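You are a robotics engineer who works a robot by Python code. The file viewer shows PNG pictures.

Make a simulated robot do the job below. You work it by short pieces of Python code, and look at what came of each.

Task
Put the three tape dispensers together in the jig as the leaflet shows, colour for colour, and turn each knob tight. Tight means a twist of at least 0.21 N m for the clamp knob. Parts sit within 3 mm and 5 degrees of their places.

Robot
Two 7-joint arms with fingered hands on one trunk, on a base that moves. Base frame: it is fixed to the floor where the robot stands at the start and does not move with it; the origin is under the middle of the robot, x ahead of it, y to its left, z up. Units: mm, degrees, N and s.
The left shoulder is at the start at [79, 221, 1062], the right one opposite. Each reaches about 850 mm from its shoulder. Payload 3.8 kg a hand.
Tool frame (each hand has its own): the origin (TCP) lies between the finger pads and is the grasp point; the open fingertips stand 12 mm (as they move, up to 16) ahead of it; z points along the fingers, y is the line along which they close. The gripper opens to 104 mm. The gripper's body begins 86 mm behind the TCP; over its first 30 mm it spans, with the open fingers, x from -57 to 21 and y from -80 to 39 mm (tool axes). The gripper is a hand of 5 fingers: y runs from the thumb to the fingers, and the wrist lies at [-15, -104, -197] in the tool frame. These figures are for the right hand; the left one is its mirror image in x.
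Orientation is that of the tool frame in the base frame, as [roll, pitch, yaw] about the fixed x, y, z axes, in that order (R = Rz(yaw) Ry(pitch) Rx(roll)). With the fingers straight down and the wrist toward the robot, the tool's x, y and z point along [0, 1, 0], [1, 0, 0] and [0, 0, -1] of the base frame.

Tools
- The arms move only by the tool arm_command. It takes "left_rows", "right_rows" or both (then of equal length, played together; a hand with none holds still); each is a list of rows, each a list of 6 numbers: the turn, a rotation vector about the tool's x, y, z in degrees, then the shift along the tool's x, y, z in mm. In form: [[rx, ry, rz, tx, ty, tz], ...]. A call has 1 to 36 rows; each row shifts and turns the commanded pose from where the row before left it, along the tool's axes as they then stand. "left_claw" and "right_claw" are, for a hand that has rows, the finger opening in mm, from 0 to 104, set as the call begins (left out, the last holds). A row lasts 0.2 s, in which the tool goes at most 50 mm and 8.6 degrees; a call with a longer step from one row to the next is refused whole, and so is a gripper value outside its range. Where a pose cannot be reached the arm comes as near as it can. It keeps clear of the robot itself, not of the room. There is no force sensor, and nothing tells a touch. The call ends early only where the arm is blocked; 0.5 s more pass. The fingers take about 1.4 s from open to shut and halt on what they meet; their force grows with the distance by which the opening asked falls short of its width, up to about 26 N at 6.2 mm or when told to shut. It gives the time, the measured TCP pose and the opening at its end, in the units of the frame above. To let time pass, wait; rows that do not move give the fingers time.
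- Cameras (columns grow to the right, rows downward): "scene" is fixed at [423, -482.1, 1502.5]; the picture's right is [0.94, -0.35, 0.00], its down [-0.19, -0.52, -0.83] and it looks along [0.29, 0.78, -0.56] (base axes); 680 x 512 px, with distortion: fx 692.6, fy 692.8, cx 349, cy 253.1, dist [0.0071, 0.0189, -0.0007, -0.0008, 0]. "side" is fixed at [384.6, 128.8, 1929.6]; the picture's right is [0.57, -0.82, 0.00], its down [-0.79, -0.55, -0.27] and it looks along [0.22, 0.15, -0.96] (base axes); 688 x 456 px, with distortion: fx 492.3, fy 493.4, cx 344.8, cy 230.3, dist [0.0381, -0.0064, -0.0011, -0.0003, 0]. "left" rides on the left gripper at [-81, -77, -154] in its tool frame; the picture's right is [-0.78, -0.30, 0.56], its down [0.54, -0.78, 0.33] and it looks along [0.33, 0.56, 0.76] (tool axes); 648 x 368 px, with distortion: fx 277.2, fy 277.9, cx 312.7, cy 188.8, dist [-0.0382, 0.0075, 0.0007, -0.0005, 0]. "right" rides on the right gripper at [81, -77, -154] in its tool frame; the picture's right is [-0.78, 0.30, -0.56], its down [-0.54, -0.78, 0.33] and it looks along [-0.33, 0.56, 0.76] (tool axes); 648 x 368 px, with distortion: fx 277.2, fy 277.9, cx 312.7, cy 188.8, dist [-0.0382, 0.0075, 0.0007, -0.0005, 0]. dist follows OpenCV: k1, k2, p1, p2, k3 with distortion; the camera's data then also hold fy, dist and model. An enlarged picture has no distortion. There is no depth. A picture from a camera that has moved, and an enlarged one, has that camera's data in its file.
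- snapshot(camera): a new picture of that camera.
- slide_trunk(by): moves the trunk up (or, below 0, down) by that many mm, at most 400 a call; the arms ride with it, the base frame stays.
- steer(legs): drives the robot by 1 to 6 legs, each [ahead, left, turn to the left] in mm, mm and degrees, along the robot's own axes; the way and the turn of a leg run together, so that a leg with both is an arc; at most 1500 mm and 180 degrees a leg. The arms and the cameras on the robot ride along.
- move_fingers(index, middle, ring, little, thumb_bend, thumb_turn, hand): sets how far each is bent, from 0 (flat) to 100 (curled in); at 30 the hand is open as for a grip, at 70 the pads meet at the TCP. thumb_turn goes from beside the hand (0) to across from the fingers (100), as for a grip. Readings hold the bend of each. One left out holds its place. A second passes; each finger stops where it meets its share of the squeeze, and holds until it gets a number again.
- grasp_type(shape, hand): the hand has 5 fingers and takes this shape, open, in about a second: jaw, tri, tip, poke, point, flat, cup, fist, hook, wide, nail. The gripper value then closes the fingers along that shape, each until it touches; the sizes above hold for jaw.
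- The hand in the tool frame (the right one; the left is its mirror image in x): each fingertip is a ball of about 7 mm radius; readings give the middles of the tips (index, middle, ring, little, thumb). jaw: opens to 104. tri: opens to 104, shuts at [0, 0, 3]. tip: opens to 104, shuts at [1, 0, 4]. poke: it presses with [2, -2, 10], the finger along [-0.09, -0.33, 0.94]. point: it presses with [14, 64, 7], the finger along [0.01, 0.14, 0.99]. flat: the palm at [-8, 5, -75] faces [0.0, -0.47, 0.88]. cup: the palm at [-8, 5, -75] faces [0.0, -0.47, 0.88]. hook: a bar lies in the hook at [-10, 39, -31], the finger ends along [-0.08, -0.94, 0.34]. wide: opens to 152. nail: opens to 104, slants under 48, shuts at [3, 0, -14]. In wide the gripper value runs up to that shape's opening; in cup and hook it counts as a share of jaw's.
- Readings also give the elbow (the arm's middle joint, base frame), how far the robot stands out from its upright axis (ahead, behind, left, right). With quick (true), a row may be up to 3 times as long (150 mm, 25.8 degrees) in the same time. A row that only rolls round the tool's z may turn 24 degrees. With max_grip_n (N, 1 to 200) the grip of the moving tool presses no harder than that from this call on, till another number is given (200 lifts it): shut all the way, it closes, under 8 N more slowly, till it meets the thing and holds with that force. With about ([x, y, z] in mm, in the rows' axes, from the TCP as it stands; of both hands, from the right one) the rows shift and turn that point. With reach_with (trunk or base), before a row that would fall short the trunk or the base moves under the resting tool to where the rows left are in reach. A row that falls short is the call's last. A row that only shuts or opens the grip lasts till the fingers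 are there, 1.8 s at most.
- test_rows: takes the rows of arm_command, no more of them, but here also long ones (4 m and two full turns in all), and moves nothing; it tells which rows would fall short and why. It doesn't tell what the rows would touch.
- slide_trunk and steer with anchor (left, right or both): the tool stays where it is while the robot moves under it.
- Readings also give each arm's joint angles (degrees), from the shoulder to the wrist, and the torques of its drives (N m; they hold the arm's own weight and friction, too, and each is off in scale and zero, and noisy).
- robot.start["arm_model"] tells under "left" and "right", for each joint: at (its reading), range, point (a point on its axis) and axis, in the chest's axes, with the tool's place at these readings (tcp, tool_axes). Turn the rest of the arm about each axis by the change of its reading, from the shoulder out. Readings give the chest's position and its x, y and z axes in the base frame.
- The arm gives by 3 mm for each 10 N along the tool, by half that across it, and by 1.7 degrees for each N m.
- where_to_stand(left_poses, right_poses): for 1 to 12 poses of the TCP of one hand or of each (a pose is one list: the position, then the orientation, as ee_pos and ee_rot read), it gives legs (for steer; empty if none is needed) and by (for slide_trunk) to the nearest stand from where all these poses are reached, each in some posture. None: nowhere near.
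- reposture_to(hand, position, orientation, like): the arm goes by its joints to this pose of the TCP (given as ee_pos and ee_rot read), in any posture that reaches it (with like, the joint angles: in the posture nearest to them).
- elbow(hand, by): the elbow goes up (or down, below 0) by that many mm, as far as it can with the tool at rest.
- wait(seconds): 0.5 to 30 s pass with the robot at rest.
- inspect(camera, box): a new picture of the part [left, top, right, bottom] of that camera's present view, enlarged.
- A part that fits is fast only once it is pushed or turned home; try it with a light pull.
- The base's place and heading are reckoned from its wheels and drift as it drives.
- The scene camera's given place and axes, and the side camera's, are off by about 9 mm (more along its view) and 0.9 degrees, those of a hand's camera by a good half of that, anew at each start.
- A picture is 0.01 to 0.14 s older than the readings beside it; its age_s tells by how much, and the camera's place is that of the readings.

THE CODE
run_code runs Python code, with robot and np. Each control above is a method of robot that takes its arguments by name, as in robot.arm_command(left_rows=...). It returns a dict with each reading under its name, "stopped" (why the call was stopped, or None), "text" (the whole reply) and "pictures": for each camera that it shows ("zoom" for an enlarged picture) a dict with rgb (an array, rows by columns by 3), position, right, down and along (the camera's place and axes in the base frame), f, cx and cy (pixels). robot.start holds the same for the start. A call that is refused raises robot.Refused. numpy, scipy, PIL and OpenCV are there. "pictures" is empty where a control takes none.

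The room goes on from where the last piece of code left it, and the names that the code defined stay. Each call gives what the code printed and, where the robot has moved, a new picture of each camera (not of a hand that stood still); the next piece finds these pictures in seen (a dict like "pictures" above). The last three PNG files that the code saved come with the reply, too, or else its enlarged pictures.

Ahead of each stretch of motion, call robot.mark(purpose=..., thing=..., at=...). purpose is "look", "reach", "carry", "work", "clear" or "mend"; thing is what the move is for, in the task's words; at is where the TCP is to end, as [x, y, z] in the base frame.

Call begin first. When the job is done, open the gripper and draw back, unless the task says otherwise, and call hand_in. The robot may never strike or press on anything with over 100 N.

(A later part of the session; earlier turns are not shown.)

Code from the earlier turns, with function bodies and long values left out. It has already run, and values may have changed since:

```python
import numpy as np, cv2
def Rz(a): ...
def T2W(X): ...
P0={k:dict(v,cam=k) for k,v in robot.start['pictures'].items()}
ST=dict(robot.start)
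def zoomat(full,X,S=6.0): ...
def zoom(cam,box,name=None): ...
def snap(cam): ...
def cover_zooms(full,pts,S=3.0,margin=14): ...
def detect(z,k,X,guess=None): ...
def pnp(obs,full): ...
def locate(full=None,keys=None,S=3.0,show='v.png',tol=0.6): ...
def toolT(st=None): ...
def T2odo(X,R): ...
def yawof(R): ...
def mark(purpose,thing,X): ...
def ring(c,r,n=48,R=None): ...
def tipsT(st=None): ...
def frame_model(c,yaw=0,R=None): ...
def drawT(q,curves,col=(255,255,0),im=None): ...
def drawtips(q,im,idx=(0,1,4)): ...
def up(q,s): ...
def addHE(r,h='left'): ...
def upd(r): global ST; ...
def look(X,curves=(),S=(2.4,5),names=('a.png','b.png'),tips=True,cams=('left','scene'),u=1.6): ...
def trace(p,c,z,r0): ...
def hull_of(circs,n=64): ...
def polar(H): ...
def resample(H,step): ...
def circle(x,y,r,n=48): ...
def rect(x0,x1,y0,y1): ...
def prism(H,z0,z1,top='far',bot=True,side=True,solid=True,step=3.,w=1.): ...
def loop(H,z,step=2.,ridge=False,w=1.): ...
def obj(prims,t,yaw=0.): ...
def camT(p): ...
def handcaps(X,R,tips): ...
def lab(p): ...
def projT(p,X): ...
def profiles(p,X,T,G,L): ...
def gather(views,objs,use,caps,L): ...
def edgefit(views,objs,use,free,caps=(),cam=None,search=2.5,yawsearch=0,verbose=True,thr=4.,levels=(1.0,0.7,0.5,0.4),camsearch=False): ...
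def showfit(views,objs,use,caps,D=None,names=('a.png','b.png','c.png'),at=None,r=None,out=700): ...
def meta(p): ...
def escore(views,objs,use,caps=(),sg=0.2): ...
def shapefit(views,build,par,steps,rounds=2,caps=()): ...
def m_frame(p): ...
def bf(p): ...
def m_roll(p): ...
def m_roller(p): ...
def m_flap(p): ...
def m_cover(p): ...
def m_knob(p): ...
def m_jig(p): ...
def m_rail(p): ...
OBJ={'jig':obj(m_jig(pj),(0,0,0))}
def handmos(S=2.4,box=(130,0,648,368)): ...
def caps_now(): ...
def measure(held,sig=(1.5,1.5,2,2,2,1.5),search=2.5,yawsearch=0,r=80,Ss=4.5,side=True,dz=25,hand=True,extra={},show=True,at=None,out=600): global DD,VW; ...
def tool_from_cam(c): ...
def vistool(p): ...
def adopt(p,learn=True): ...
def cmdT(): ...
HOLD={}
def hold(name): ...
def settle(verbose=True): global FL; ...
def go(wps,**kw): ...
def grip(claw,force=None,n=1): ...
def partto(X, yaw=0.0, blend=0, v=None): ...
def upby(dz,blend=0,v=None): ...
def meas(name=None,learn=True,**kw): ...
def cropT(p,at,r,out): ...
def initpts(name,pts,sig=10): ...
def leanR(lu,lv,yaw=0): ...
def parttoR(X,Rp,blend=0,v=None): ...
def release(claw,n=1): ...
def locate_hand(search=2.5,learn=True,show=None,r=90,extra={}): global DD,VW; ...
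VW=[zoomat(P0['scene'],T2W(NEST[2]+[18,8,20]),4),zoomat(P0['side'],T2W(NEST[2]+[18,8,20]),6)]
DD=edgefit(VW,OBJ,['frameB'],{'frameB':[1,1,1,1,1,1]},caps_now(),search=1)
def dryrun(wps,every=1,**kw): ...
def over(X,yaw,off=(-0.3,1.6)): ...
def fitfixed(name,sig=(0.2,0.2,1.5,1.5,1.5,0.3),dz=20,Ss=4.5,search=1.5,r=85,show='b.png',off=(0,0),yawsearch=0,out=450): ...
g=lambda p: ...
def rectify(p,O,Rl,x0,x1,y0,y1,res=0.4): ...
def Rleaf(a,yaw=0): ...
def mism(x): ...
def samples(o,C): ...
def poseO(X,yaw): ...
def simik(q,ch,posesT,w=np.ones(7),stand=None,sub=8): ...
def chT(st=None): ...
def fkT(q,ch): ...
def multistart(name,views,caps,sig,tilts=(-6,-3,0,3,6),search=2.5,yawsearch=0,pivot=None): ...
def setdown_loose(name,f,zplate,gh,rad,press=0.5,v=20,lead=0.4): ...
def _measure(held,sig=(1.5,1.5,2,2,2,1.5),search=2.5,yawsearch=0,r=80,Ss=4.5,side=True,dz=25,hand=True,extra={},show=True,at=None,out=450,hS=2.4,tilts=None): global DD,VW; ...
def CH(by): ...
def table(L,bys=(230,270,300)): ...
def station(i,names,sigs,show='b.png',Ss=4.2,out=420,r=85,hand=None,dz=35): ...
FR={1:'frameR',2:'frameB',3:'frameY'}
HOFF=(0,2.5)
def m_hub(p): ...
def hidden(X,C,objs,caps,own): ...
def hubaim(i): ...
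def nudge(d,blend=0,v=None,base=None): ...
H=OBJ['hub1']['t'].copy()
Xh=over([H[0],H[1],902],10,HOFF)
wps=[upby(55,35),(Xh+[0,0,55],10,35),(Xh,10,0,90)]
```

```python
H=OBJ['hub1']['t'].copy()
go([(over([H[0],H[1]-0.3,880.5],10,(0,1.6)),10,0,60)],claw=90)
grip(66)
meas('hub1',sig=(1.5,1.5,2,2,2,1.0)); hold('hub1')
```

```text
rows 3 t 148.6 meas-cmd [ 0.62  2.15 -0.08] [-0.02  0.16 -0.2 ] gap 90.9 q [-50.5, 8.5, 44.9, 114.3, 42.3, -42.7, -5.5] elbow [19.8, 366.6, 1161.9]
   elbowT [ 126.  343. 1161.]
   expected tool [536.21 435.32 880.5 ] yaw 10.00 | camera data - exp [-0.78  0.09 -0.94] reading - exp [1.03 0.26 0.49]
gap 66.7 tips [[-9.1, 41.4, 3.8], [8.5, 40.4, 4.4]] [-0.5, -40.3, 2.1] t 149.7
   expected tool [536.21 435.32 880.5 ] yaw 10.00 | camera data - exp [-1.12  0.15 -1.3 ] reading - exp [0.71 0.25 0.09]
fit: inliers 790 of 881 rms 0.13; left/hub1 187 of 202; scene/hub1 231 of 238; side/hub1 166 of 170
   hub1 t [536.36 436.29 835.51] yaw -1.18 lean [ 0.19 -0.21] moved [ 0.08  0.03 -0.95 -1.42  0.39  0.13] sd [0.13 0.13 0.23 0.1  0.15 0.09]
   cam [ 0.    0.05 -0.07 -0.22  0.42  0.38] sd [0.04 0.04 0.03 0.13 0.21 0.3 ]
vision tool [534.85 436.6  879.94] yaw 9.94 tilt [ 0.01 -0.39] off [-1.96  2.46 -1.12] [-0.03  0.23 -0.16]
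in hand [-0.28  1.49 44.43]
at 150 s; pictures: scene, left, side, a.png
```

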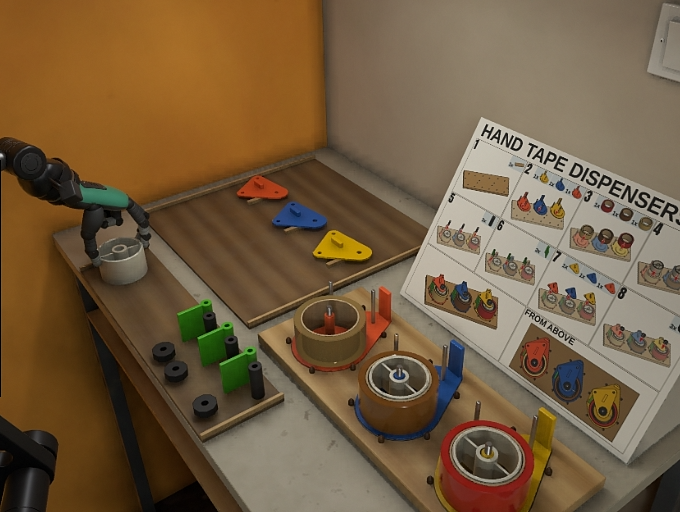

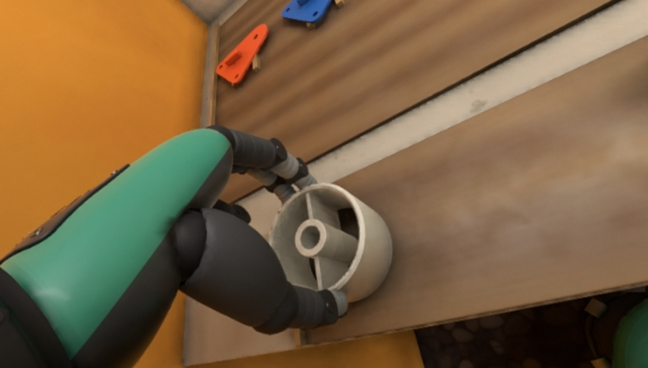

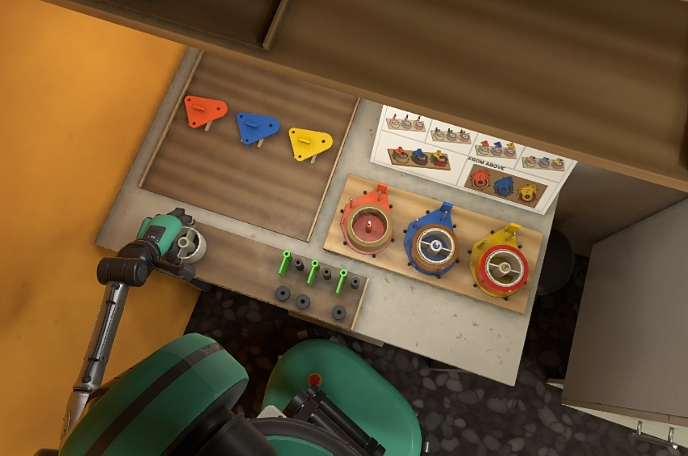

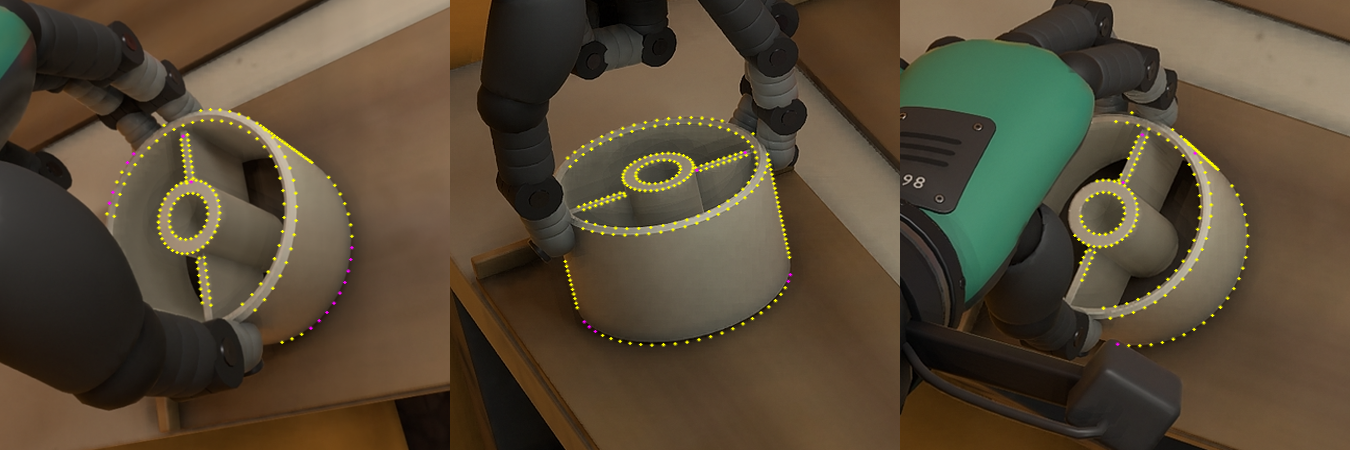

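```python
H=OBJ['hub1']['t'].copy(); A=hubaim(1)
mark('carry','hub',partto([A[0],A[1],870],-90)[0])
wps=[partto([H[0]+6,H[1]-8,890],-2,25),partto([H[0]+50,H[1]-110,943],-25,50),partto([A[0]-10,A[1]+28,943],-88,20),partto([A[0],A[1],924],-90,0,70)]
dryrun(wps+[partto([A[0],A[1],870],-90)])
go(wps)
meas(tilts=(-3,0,3),sig=(3,3,3,2,2,1.5))
print('aim',A,'err',OBJ['hub1']['t'][:2]-A)
```

```text
every row is in reach
rows 16 t 153.3 meas-cmd [-1.06  0.01 -2.06] [ 0.14  0.3  -0.29] gap 67.7 q [9.2, 42.2, -13.2, 99.9, 68.2, -69.6, -42.9] elbow [304.9, 466.0, 1144.9]
   elbowT [ 427.  358. 1144.]
   expected tool [697.24  63.88 968.42] yaw -78.88 | camera data - exp [-0.03 -0.3  -1.51] reading - exp [ 0.18 -2.61 -0.94]
fit: inliers 2591 of 3225 rms 0.18; left/hub1 187 of 211; scene/hub1 182 of 213; side/hub1 151 of 169
   hub1 t [694.74  62.5  922.73] yaw -89.53 lean [ 2.13 -0.03] moved [ 0.04  0.44  0.07 -0.37  0.08 -0.1 ] sd [0.14 0.15 0.25 0.12 0.1  0.09]
   cam [-0.02  0.01  0.    0.05  0.09 -0.12] sd [0.02 0.03 0.01 0.13 0.09 0.1 ]
vision tool [696.93  63.41 967.29] yaw -78.90 tilt [-0.74 -0.19] off [-2.13  1.92 -2.25] [-0.07  0.38 -0.18]
in hand [-1.73  0.44 44.59]
aim [696.8   62.21] err [-2.06  0.28]
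at 153 s; pictures: scene, left, side, a.png
```

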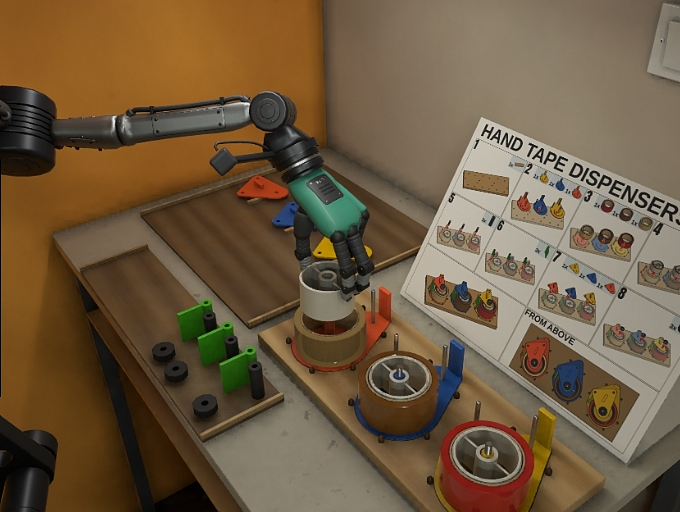

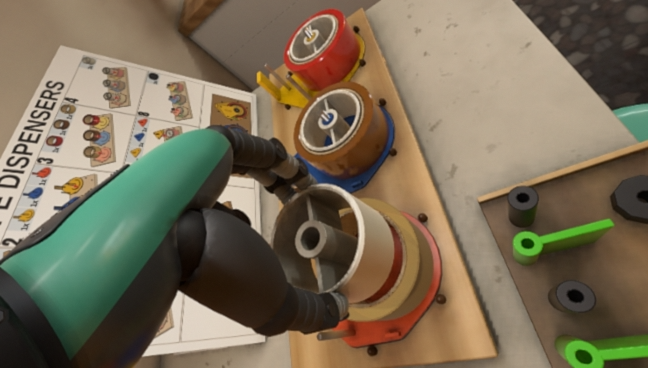

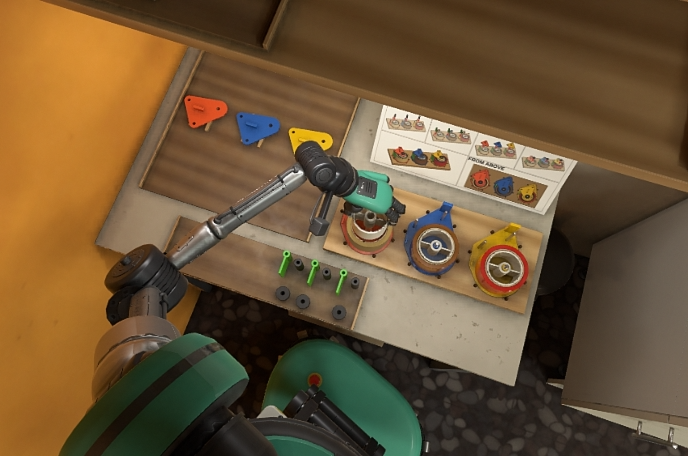

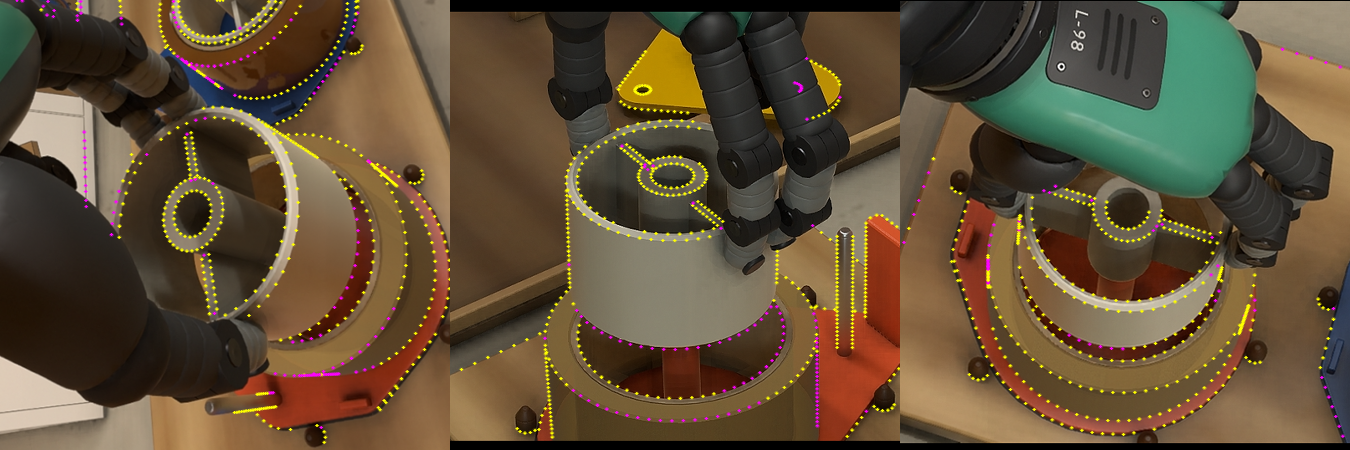

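```python
A=hubaim(1)
go([partto([A[0]-0.2,A[1],906],-90,0,45)])
meas(sig=(1.5,1.5,1,1.5,1.5,1.5))
print('aim',A,'err',OBJ['hub1']['t'][:2]-A)
```

```text
rows 2 t 154.2 meas-cmd [-0.04  1.81 -1.98] [ 0.05  0.35 -0.21] gap 67.7 q [7.5, 41.6, -13.7, 99.3, 66.9, -66.3, -45.5] elbow [301.4, 462.1, 1141.9]
   elbowT [ 423.  355. 1141.]
   expected tool [697.14  63.14 950.61] yaw -79.39 | camera data - exp [ 0.8  -0.26 -0.11] reading - exp [ 1.98 -0.7   0.27]
fit: inliers 2502 of 3100 rms 0.18; left/hub1 197 of 212; scene/hub1 183 of 213; side/hub1 125 of 133
   hub1 t [696.86  61.8  906.31] yaw -90.07 lean [-0.19  0.18] moved [-0.18 -0.19 -0.07  0.26 -0.41  0.31] sd [0.13 0.14 0.24 0.11 0.1  0.09]
   cam [-0.02  0.02 -0.    0.06  0.1  -0.08] sd [0.02 0.03 0.01 0.12 0.09 0.1 ]
vision tool [697.23  62.87 950.92] yaw -79.46 tilt [ 1.46 -0.35] off [-1.97  1.68 -1.94] [-0.16  0.27 -0.25]
in hand [-1.63  0.51 44.59]
aim [696.8   62.21] err [ 0.06 -0.41]
at 154 s; pictures: scene, left, side, a.png
```

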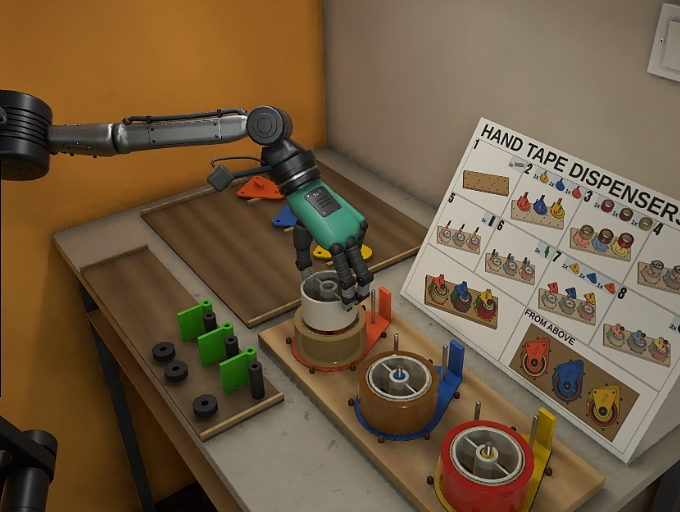

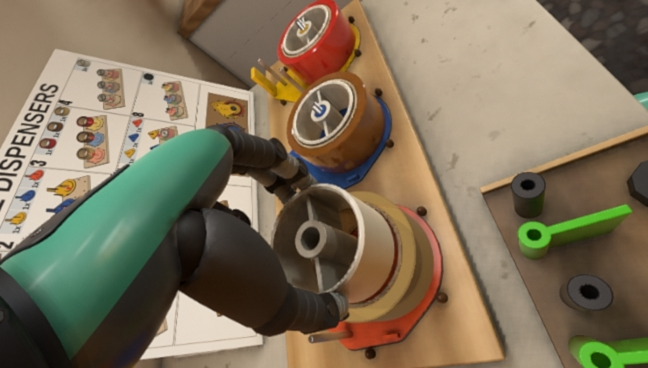

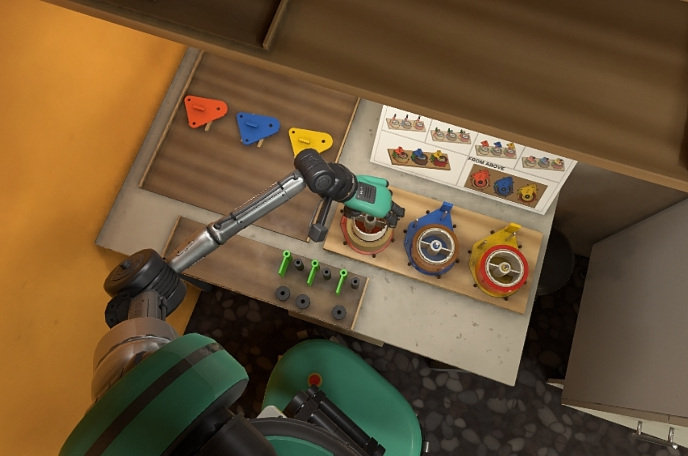

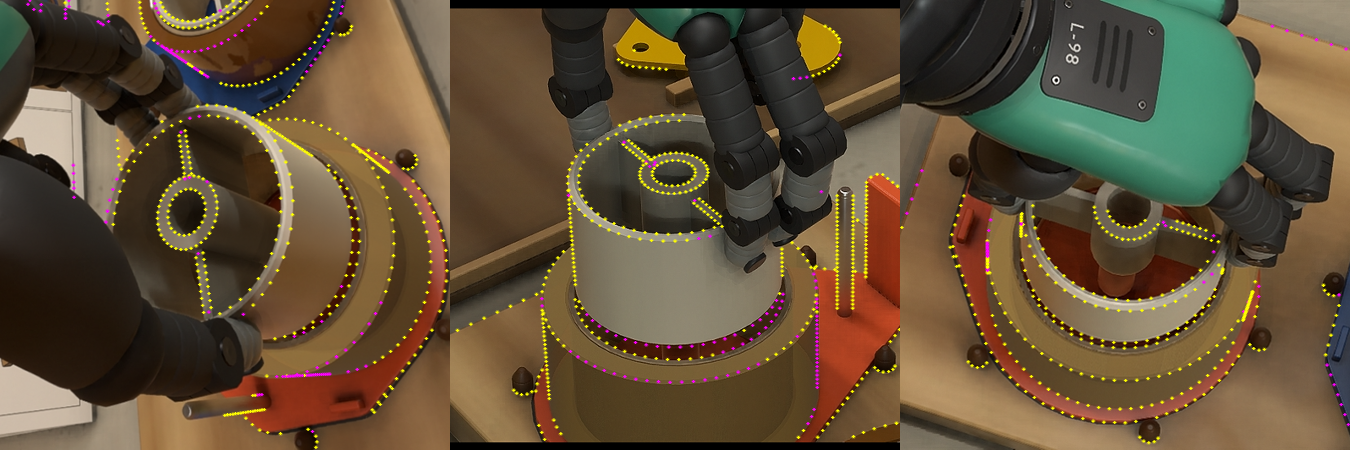

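```python
A=hubaim(1); e=OBJ['hub1']['t'][:2]-A
go([nudge([-0.65*e[0],-0.65*e[1],-11],0,25)])
meas(sig=(1,1,1,1.5,1.5,2.5))
print('aim',A,'err',OBJ['hub1']['t'][:2]-A, HOLD['t'])
```

```text
rows 2 t 154.9 meas-cmd [ 1.07  0.56 -2.18] [ 0.13  0.39 -0.31] gap 67.7 q [7.4, 41.0, -14.2, 97.8, 66.7, -65.3, -46.6] elbow [298.4, 462.0, 1140.9]
   elbowT [ 420.  356. 1140.]
   expected tool [697.19  63.14 939.92] yaw -79.46 | camera data - exp [0.81 0.4  0.69] reading - exp [ 2.61 -1.94 -0.24]
fit: inliers 2374 of 2889 rms 0.18; left/hub1 178 of 190; scene/hub1 174 of 181; side/hub1 91 of 103
   hub1 t [696.98  61.76 895.84] yaw -90.01 lean [-0.07  0.15] moved [ 0.03  0.12  0.06  0.16 -0.31  0.53] sd [0.15 0.16 0.25 0.13 0.12 0.09]
   cam [-0.03  0.01  0.    0.04  0.1  -0.14] sd [0.02 0.03 0.01 0.12 0.09 0.1 ]
vision tool [697.45  62.79 940.47] yaw -79.41 tilt [ 1.42 -0.37] off [-1.62  1.42 -1.39] [-0.18  0.31 -0.21]
in hand [-1.68  0.45 44.61]
aim [696.8   62.21] err [ 0.18 -0.45] [-1.68  0.45 44.61]
at 155 s; pictures: scene, left, side, a.png
```

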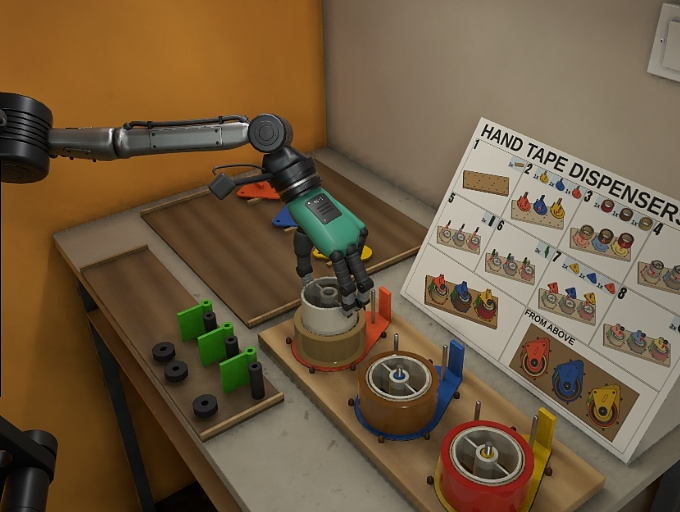

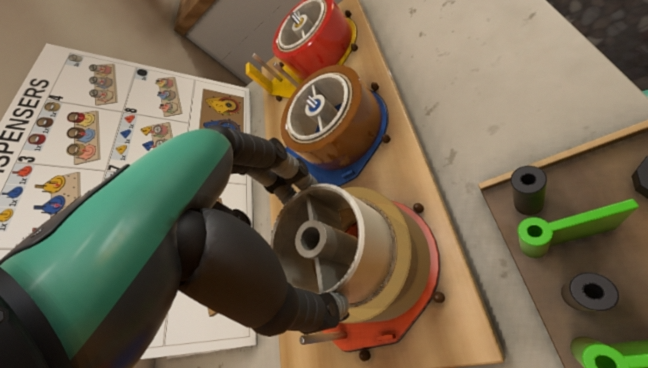

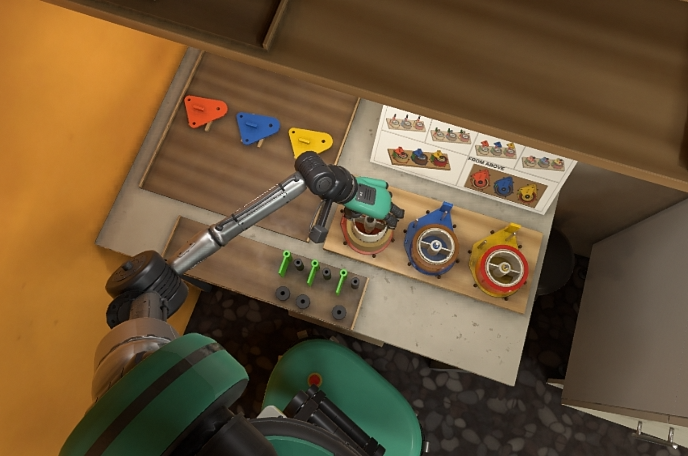

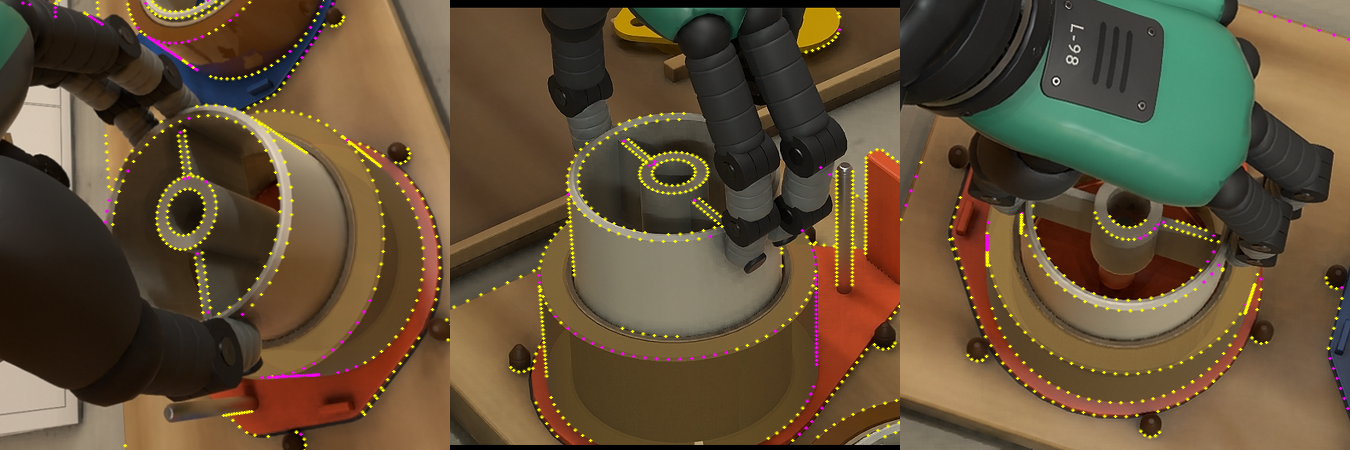

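```python
X,R=cmdT()
go([nudge([0,0.1,914.0-X[2]],0,45)])
meas(sig=(1,1,1,1.5,1.5,2.5),show=False)
print(HOLD['t'])
if OBJ['hub1']['t'][2]<872.5:
    mark('clear','hub',cmdT()[0])
    release(86)
    OBJ['hub1']['t'][2]=856.5; OBJ['hub1']['R']=Rz(-90.0)
    meas('hub1',sig=(0.7,0.7,2,1.5,1.5,3),dz=40,extra={'rollTan':(0.3,0.3,0.01,1,1,0.3),'frameR':(0.1,0.1,0.5,0.7,0.7,0.2)})
else: showfit(VW,OBJ,None,caps_now(),DD,at=OBJ['hub1']['t']+[0,0,25],r=80,out=450)
```

```text
rows 3 t 155.9 meas-cmd [-1.3   1.57 -1.21] [ 0.13  0.39 -0.31] gap 67.6 q [6.9, 39.5, -15.3, 94.2, 66.4, -62.7, -49.7] elbow [295.7, 454.2, 1131.8]
   elbowT [ 415.  349. 1131.]
   expected tool [697.45  62.89 914.  ] yaw -79.41 | camera data - exp [ 0.93  0.19 -1.33] reading - exp [0.36 0.05 0.19]
fit: inliers 2294 of 2839 rms 0.17; left/hub1 163 of 175; scene/hub1 153 of 162; side/hub1 75 of 86
   hub1 t [696.57  62.98 869.  ] yaw -89.98 lean [-0.08  0.13] moved [ 0.02 -0.01  0.03 -0.42  1.13 -0.36] sd [0.2  0.21 0.26 0.19 0.17 0.09]
   cam [-0.02  0.01 -0.    0.02  0.06 -0.08] sd [0.03 0.03 0.01 0.11 0.09 0.1 ]
vision tool [696.99  64.   913.63] yaw -79.42 tilt [ 1.39 -0.35] off [-2.38  2.36 -1.76] [-0.18  0.34 -0.22]
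in hand [-1.61  0.46 44.6 ]
[-1.61  0.46 44.6 ]
gap 87.3 tips [[-8.3, 50.2, 4.1], [8.9, 49.6, 4.2]] [-0.3, -50.6, 3.6] t 157.4
   expected tool [696.99  64.   913.63] yaw -79.42 | camera data - exp [ 0.44 -0.47 -0.69] reading - exp [ 1.7  -0.91  0.56]
fit: inliers 2272 of 2742 rms 0.17; left/frameR 40 of 42; left/rollTan 102 of 108; left/hub1 128 of 138; scene/frameR 165 of 193; scene/rollTan 87 of 119; scene/hub1 114 of 116; side/frameR 41 of 42; side/rollTan 93 of 112; side/hub1 83 of 85
   hub1 t [696.95  61.79 856.21] yaw -90.07 lean [-0.05 -0.  ] moved [ 0.   -0.05 -0.07  0.39 -1.19 -0.29] sd [0.17 0.2  1.38 0.19 0.15 0.09]
   rollTan t [696.46  62.19 853.68] yaw 0.00 lean [-0.07  0.2 ] moved [-0.2  -0.07  0.   -0.16  0.63 -0.22] sd [0.17 0.13 0.01 0.1  0.12 0.13]
   frameR t [696.78  62.59 850.5 ] yaw -0.39 lean [0.02 0.01] moved [-0.01  0.02  0.02 -0.12  0.02  0.05] sd [0.09 0.09 0.11 0.09 0.11 0.14]
   cam [-0.01  0.01 -0.    0.04  0.05 -0.04] sd [0.03 0.03 0.01 0.12 0.09 0.11]
vision tool [697.19  64.   914.32] yaw -79.43 tilt [ 1.46 -0.34] off [-2.19  2.41 -1.07] [-0.15  0.27 -0.23]
at 157 s; pictures: scene, left, side, a.png
```

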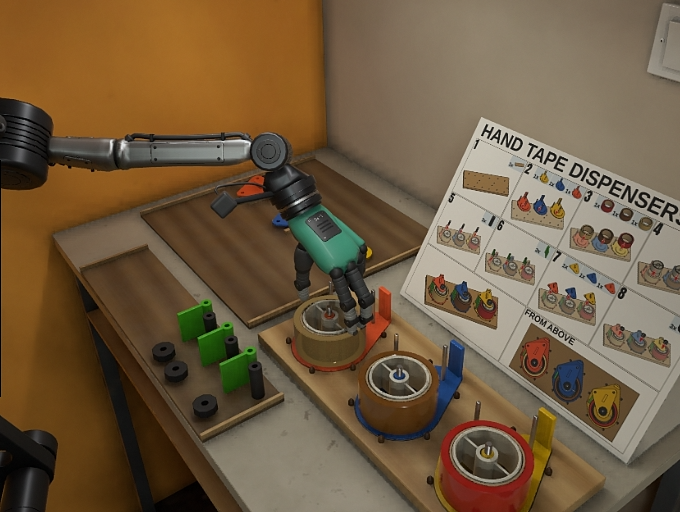

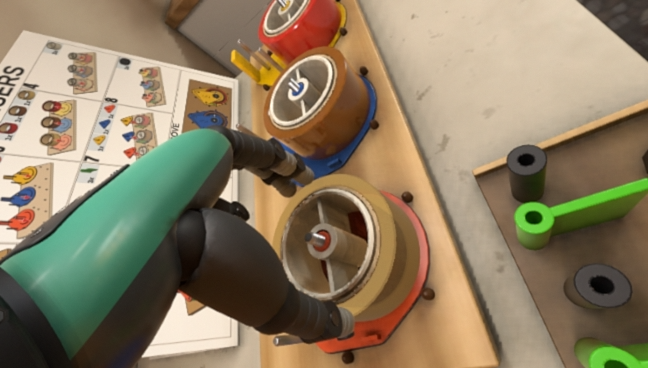

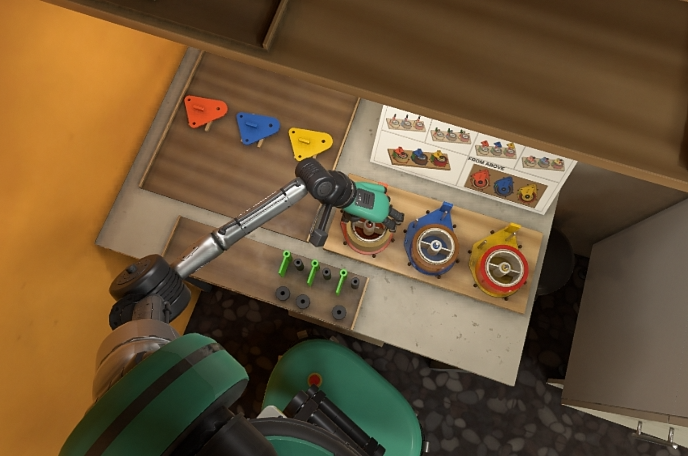

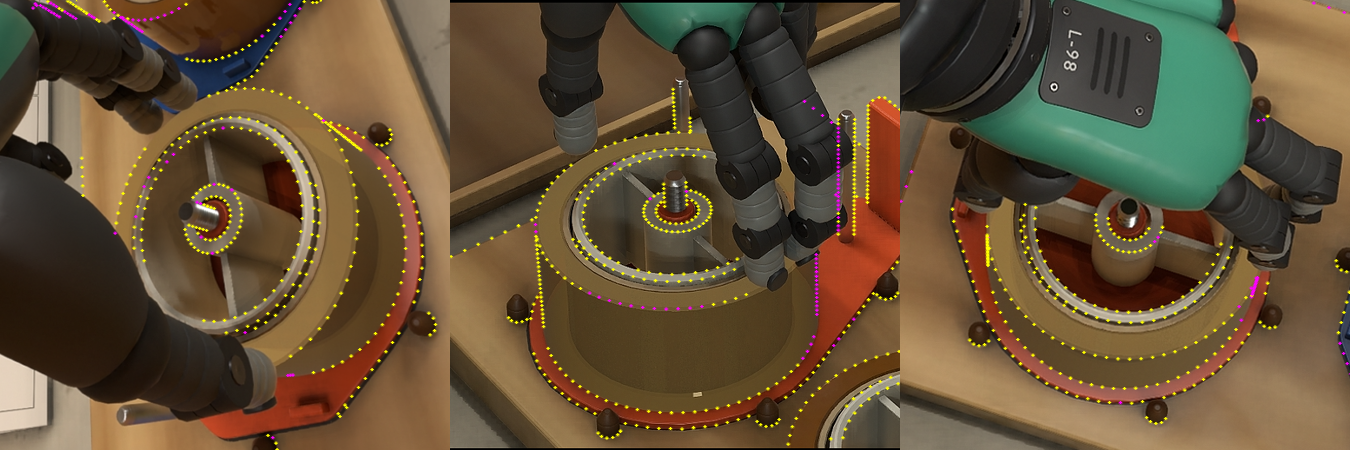

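```python
X=np.array([575,135,860.]); V=[zoomat(P0['scene'],T2W(X),4.2),zoomat(P0['side'],T2W(X),6)]; caps=caps_now()
fr={k:(0.2,0.2,0.01,1.5,1.5,0.3) for k in('rol1','rol2','rol3')}; fr.update({k:(0.2,0.2,1.5,1.5,1.5,0.3) for k in('flap1','flap2','flap3')})
D=edgefit(V,OBJ,list(OBJ),fr,caps,search=1.5)
showfit(V,OBJ,None,caps,D,at=X,r=120,out=650,names=('b.png',))
def fpt(i,u,v,z=0.): 
    o=OBJ[FR[i]]; p=o['t']+o['R']@np.array([u,v,0]); p[2]=z; return p
for i in (3,2,1):
    P=fpt(i,76,0,915)
    for yw in (-20,-30,-45,-60):
        print(i,yw,end=' '); dryrun([upby(55),(np.array([572,53,950.]),-20),(P+[0,0,60],yw),(P,yw)])
print(OBJ['frameY'].keys())
print(OBJ['rol3'].keys())
```

```text
fit: inliers 1875 of 1992 rms 0.16; scene/rol1 60 of 61; scene/flap1 99 of 101; scene/rol2 62 of 63; scene/flap2 95 of 98; scene/rol3 99 of 101; scene/flap3 96 of 101; side/rol1 97 of 105; side/flap1 137 of 139; side/rol2 108 of 111; side/flap2 134 of 142; side/rol3 110 of 112; side/flap3 139 of 153
   rol1 t [572.36 183.28 835.53] yaw -0.00 lean [0.06 0.06] moved [-0.06  0.06  0.   -0.1  -0.01 -0.07] sd [0.16 0.16 0.01 0.15 0.15 0.18]
   rol2 t [572.16 118.12 835.61] yaw -0.00 lean [0.06 0.05] moved [-0.05  0.06  0.   -0.17 -0.    0.01] sd [0.16 0.16 0.01 0.14 0.13 0.17]
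   rol3 t [571.95  52.98 835.59] yaw -0.00 lean [0.06 0.02] moved [-0.02  0.06 -0.   -0.22 -0.04 -0.01] sd [0.14 0.14 0.01 0.1  0.11 0.16]
   flap1 t [582.49 213.39 835.34] yaw 0.09 lean [0.03 0.07] moved [-0.07  0.03  0.09  0.    0.1  -0.11] sd [0.13 0.14 0.21 0.11 0.11 0.14]
   flap2 t [582.3  148.21 835.45] yaw 0.19 lean [0.05 0.06] moved [-0.06  0.05  0.19 -0.12  0.04 -0.  ] sd [0.13 0.15 0.21 0.12 0.11 0.14]
   flap3 t [582.12  83.08 835.51] yaw 0.28 lean [0.07 0.06] moved [-0.06  0.07  0.28 -0.16  0.03  0.06] sd [0.13 0.15 0.18 0.12 0.1  0.14]
3 -20 every row is in reach
3 -30 every row is in reach
3 -45 every row is in reach
3 -60 every row is in reach
2 -20 every row is in reach
2 -30 every row is in reach
2 -45 every row is in reach
2 -60 every row is in reach
1 -20 every row is in reach
1 -30 every row is in reach
1 -45 every row is in reach
1 -60 every row is in reach
dict_keys(['prims', 't', 'R'])
dict_keys(['prims', 't', 'R'])
at 157 s; pictures: scene, side, b.png
```

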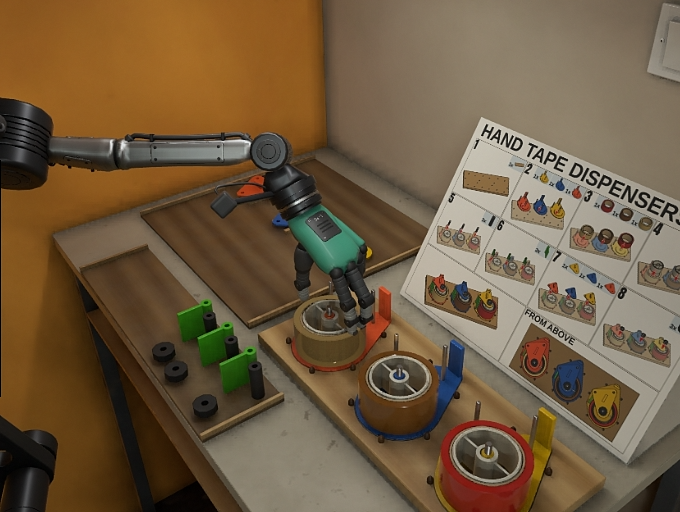

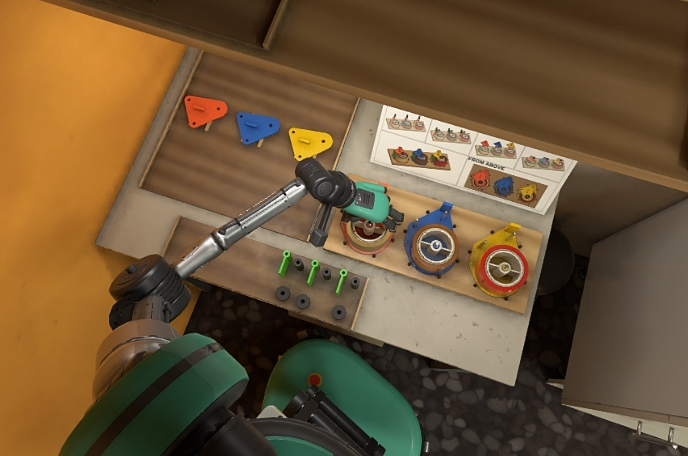

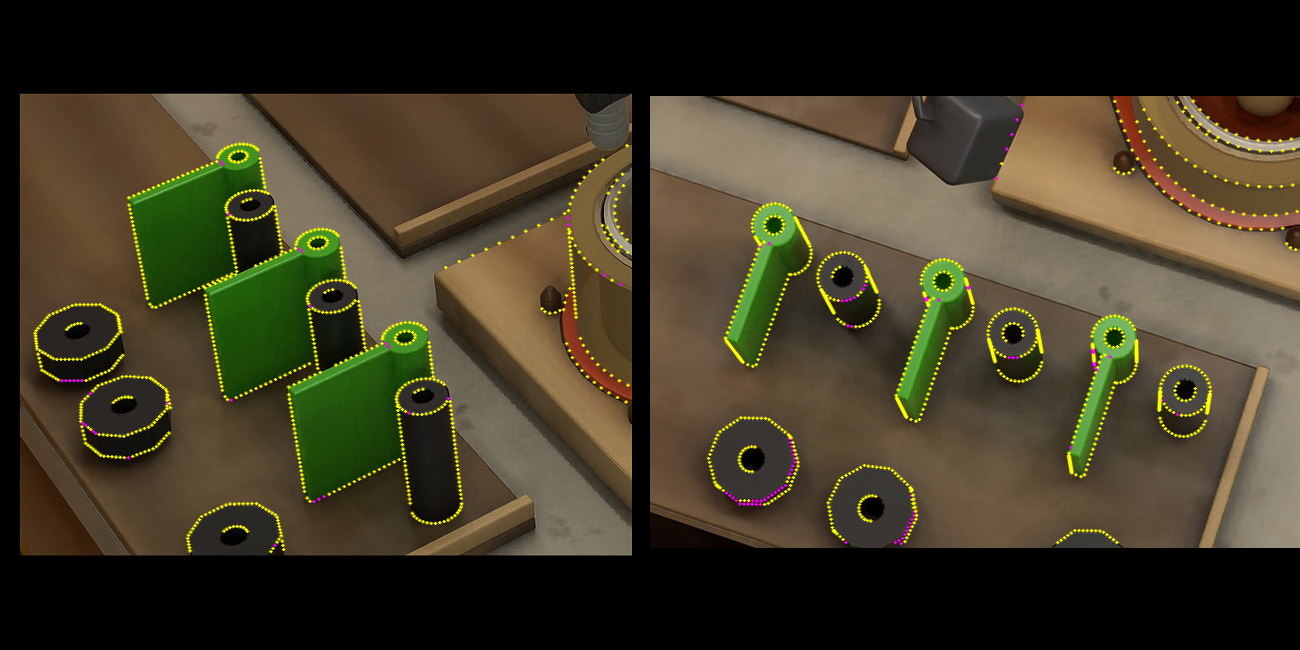

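```python
H=OBJ['rol3']['t'].copy(); ROFF=(-0.2,0.8)
Xh=over([H[0],H[1],905],-20,ROFF)
mark('reach','black roller',over([H[0],H[1],885],-20,ROFF))
wps=[upby(34,18),(Xh+[15,0,38],-22,25),(Xh,-20,0,80)]
go(wps,claw=38)
meas('rol3',sig=(0.2,0.2,0.01,0.5,0.5,0.3),r=55,dz=40)
print(ST['left_fingertips'])
```

```text
rows 12 t 160.2 meas-cmd [-0.59  1.37 -0.39] [-0.06  0.07 -0.14] gap 38.4 q [-27.2, 17.2, -11.8, 127.0, -5.6, -62.0, 24.8] elbow [128.8, 371.6, 1095.1]
   elbowT [ 232.  317. 1094.]
   expected tool [571.27  53.44 905.  ] yaw -20.00 | camera data - exp [-0.6  -0.42  0.4 ] reading - exp [ 1.24 -1.45  0.69]
fit: inliers 1633 of 1937 rms 0.17; left/rol3 101 of 107; scene/rol3 95 of 100
   rol3 t [571.99  52.96 835.54] yaw -0.00 lean [0.12 0.01] moved [ 0.01  0.06 -0.    0.03 -0.02 -0.05] sd [0.14 0.14 0.01 0.11 0.13 0.17]
   cam [-0.    0.    0.    0.01 -0.02  0.02] sd [0.03 0.02 0.02 0.07 0.18 0.12]
vision tool [570.    52.74 905.92] yaw -19.88 tilt [0.17 0.14] off [-3.2   1.39 -0.15] [ 0.04  0.15 -0.1 ]
[[-9.9, 26.0, 4.6], [9.0, 25.8, 3.8], [24.3, -6.4, -55.3], [36.8, -8.1, -62.4], [-0.3, -27.6, 3.7]]
at 160 s; pictures: scene, left, side, a.png
```

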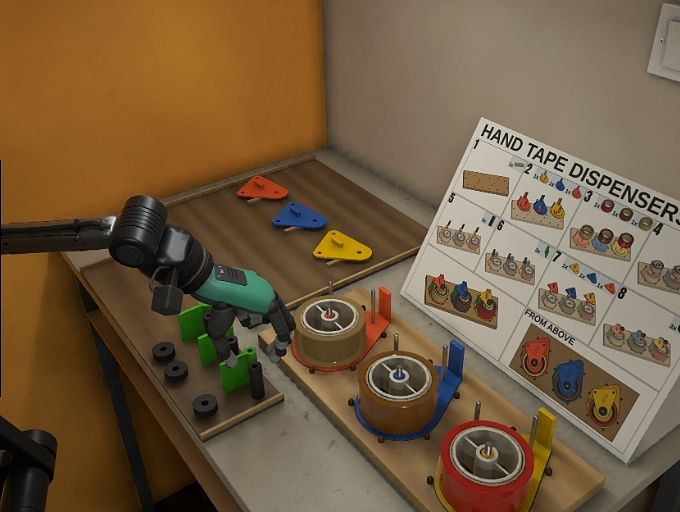

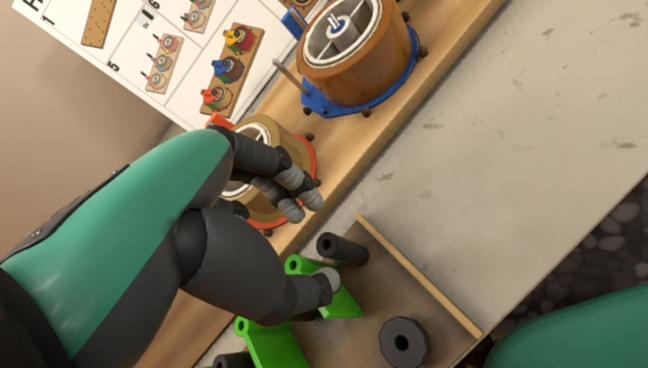

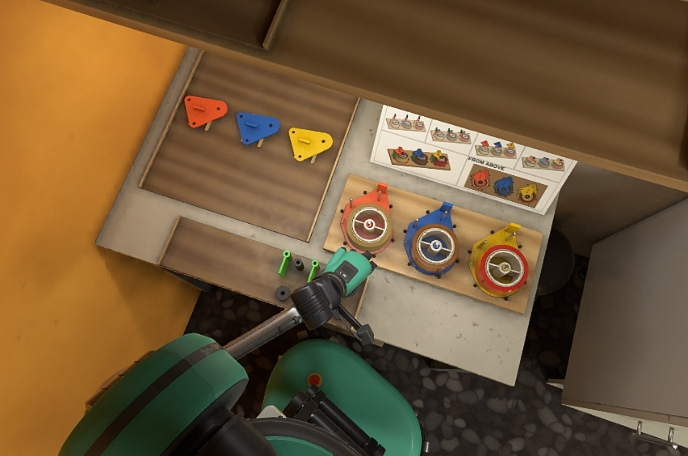

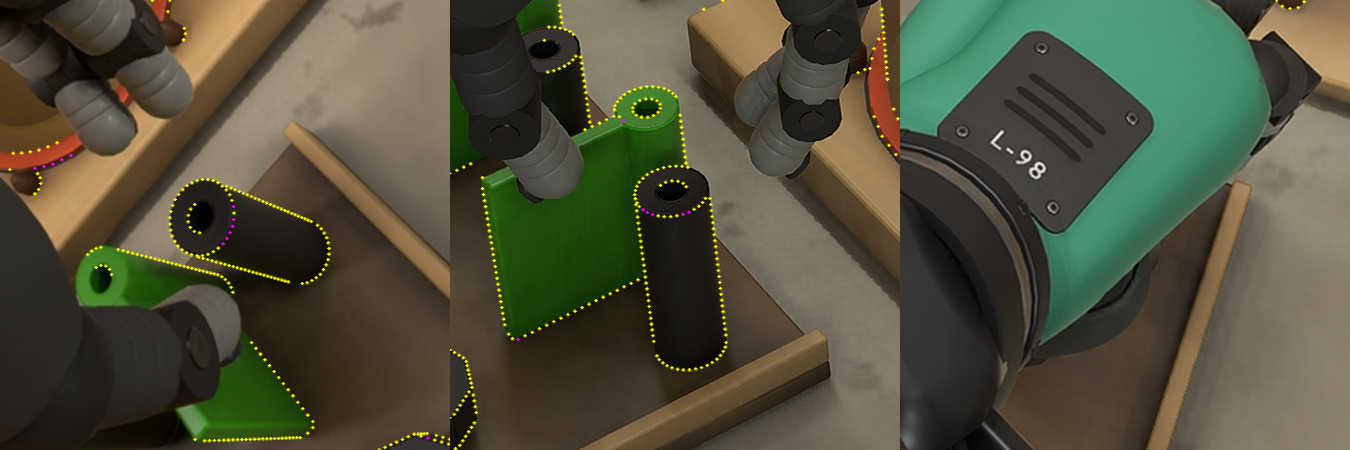

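```python
H=OBJ['rol3']['t'].copy()
go([(over([H[0],H[1],884.5],-20,ROFF),-20,0,55)],claw=32)
meas('rol3',sig=(0.2,0.2,0.01,0.5,0.5,0.3),r=55,dz=40,show=False)
X,R=toolT(); print('roller in tool',R.T@(OBJ['rol3']['t']+[0,0,45]-X))
showfit(VW,OBJ,None,caps_now(),DD,at=H+[0,0,40],r=55,out=450)
```

```text
rows 3 t 161.3 meas-cmd [-2.04  1.86 -0.27] [ 0.32 -0.07 -0.01] gap 29.9 q [-27.2, 16.8, -12.1, 123.2, -6.3, -58.3, 25.3] elbow [125.7, 368.8, 1096.9]
   elbowT [ 228.  315. 1096.]
   expected tool [571.3   53.42 884.5 ] yaw -20.00 | camera data - exp [-1.47  0.16 -1.78] reading - exp [ 1.25  0.12 -0.11]
fit: inliers 1481 of 1731 rms 0.18; left/rol3 101 of 105; scene/rol3 96 of 99
   rol3 t [571.97  52.99 835.47] yaw -0.00 lean [0.14 0.01] moved [ 0.01  0.02 -0.   -0.01  0.04 -0.07] sd [0.15 0.15 0.01 0.12 0.14 0.17]
   cam [ 0.02  0.01  0.01  0.03 -0.09  0.05] sd [0.04 0.02 0.02 0.08 0.18 0.13]
vision tool [570.48  53.53 883.69] yaw -19.92 tilt [0.19 0.16] off [-4.03  1.26 -0.96] [ 0.24  0.01 -0.02]
roller in tool [-0.    1.58  3.22]
at 161 s; pictures: scene, left, side, a.png
```

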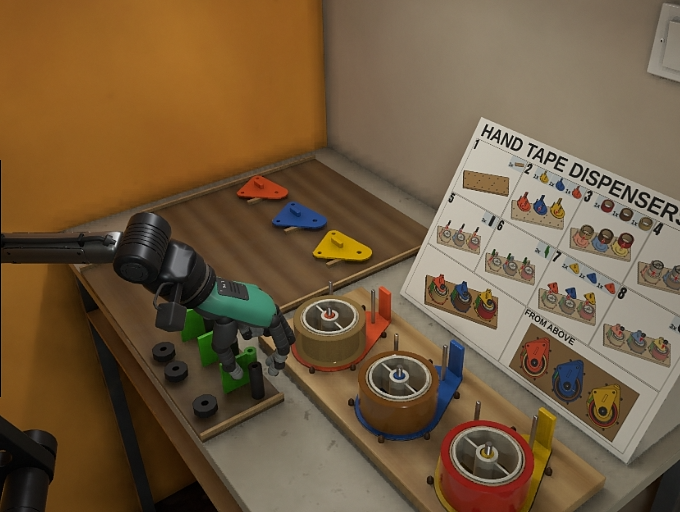

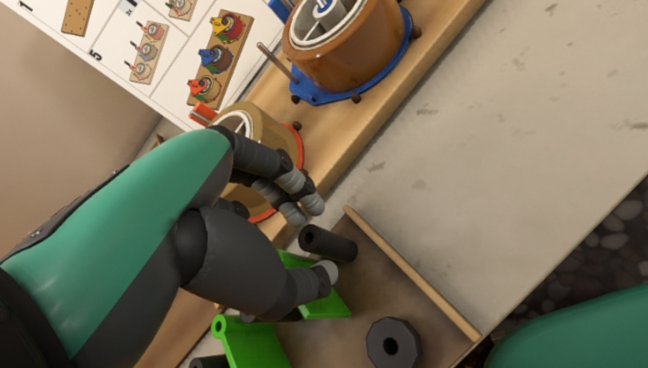

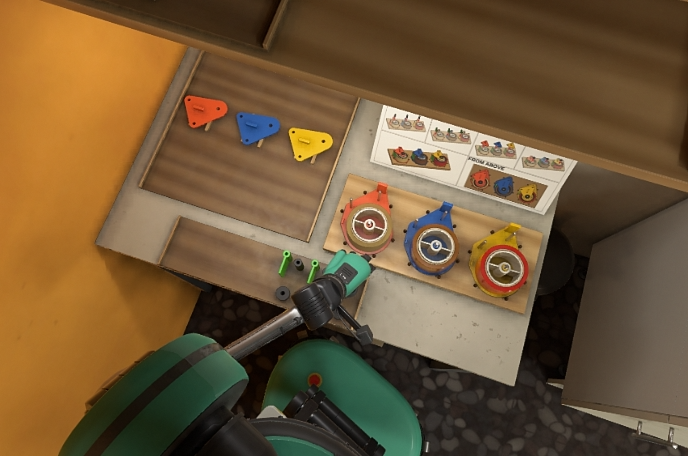

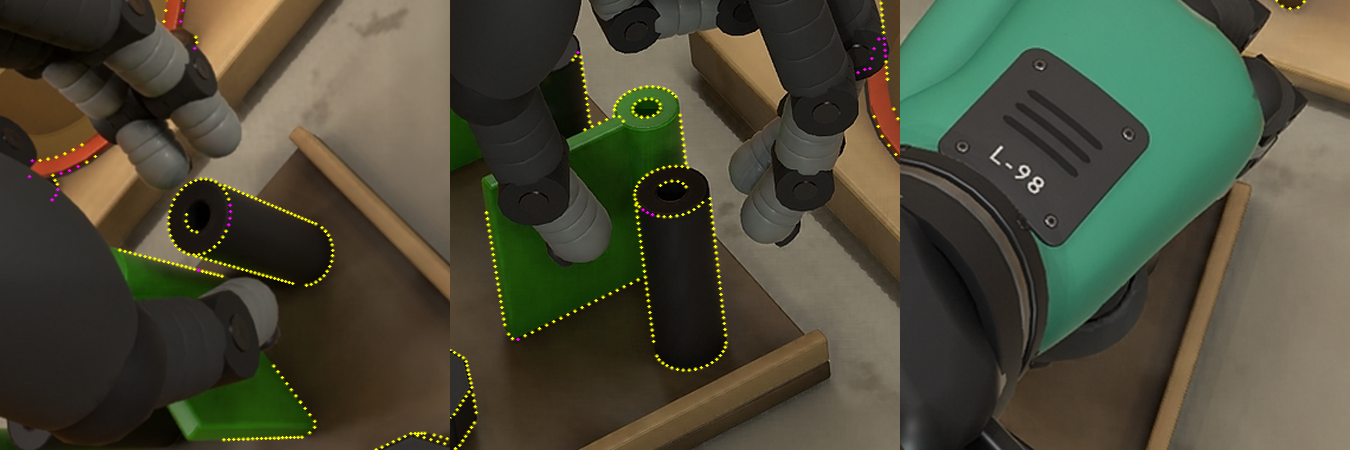

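```python
grip(10)
meas('rol3',sig=(2.5,2.5,0.01,1.5,1.5,0.7),r=55,dz=35,tilts=(-2,0,2)); hold('rol3')
```

```text
gap 11.7 tips [[-8.4, 12.5, 2.6], [8.7, 10.6, 2.6]] [-1.1, -12.3, 2.1] t 162.8
   expected tool [570.48  53.53 883.69] yaw -19.92 | camera data - exp [-0.49 -0.1  -0.82] reading - exp [ 2.26 -0.05  0.89]
fit: inliers 1399 of 1652 rms 0.18; left/rol3 66 of 72; scene/rol3 63 of 65
   rol3 t [571.22  53.43 836.3 ] yaw 0.00 lean [ 2.69 -1.09] moved [-0.02  0.01 -0.   -0.05 -0.08  0.13] sd [0.26 0.31 0.01 0.16 0.18 0.24]
   cam [ 0.01  0.01  0.01  0.02 -0.05  0.04] sd [0.04 0.02 0.02 0.08 0.19 0.13]
vision tool [570.63  53.48 883.85] yaw -19.93 tilt [0.22 0.12] off [-3.87  1.26 -0.81] [ 0.21 -0.03 -0.03]
in hand [-0.    0.42 47.54]
at 163 s; pictures: scene, left, side, a.png
```

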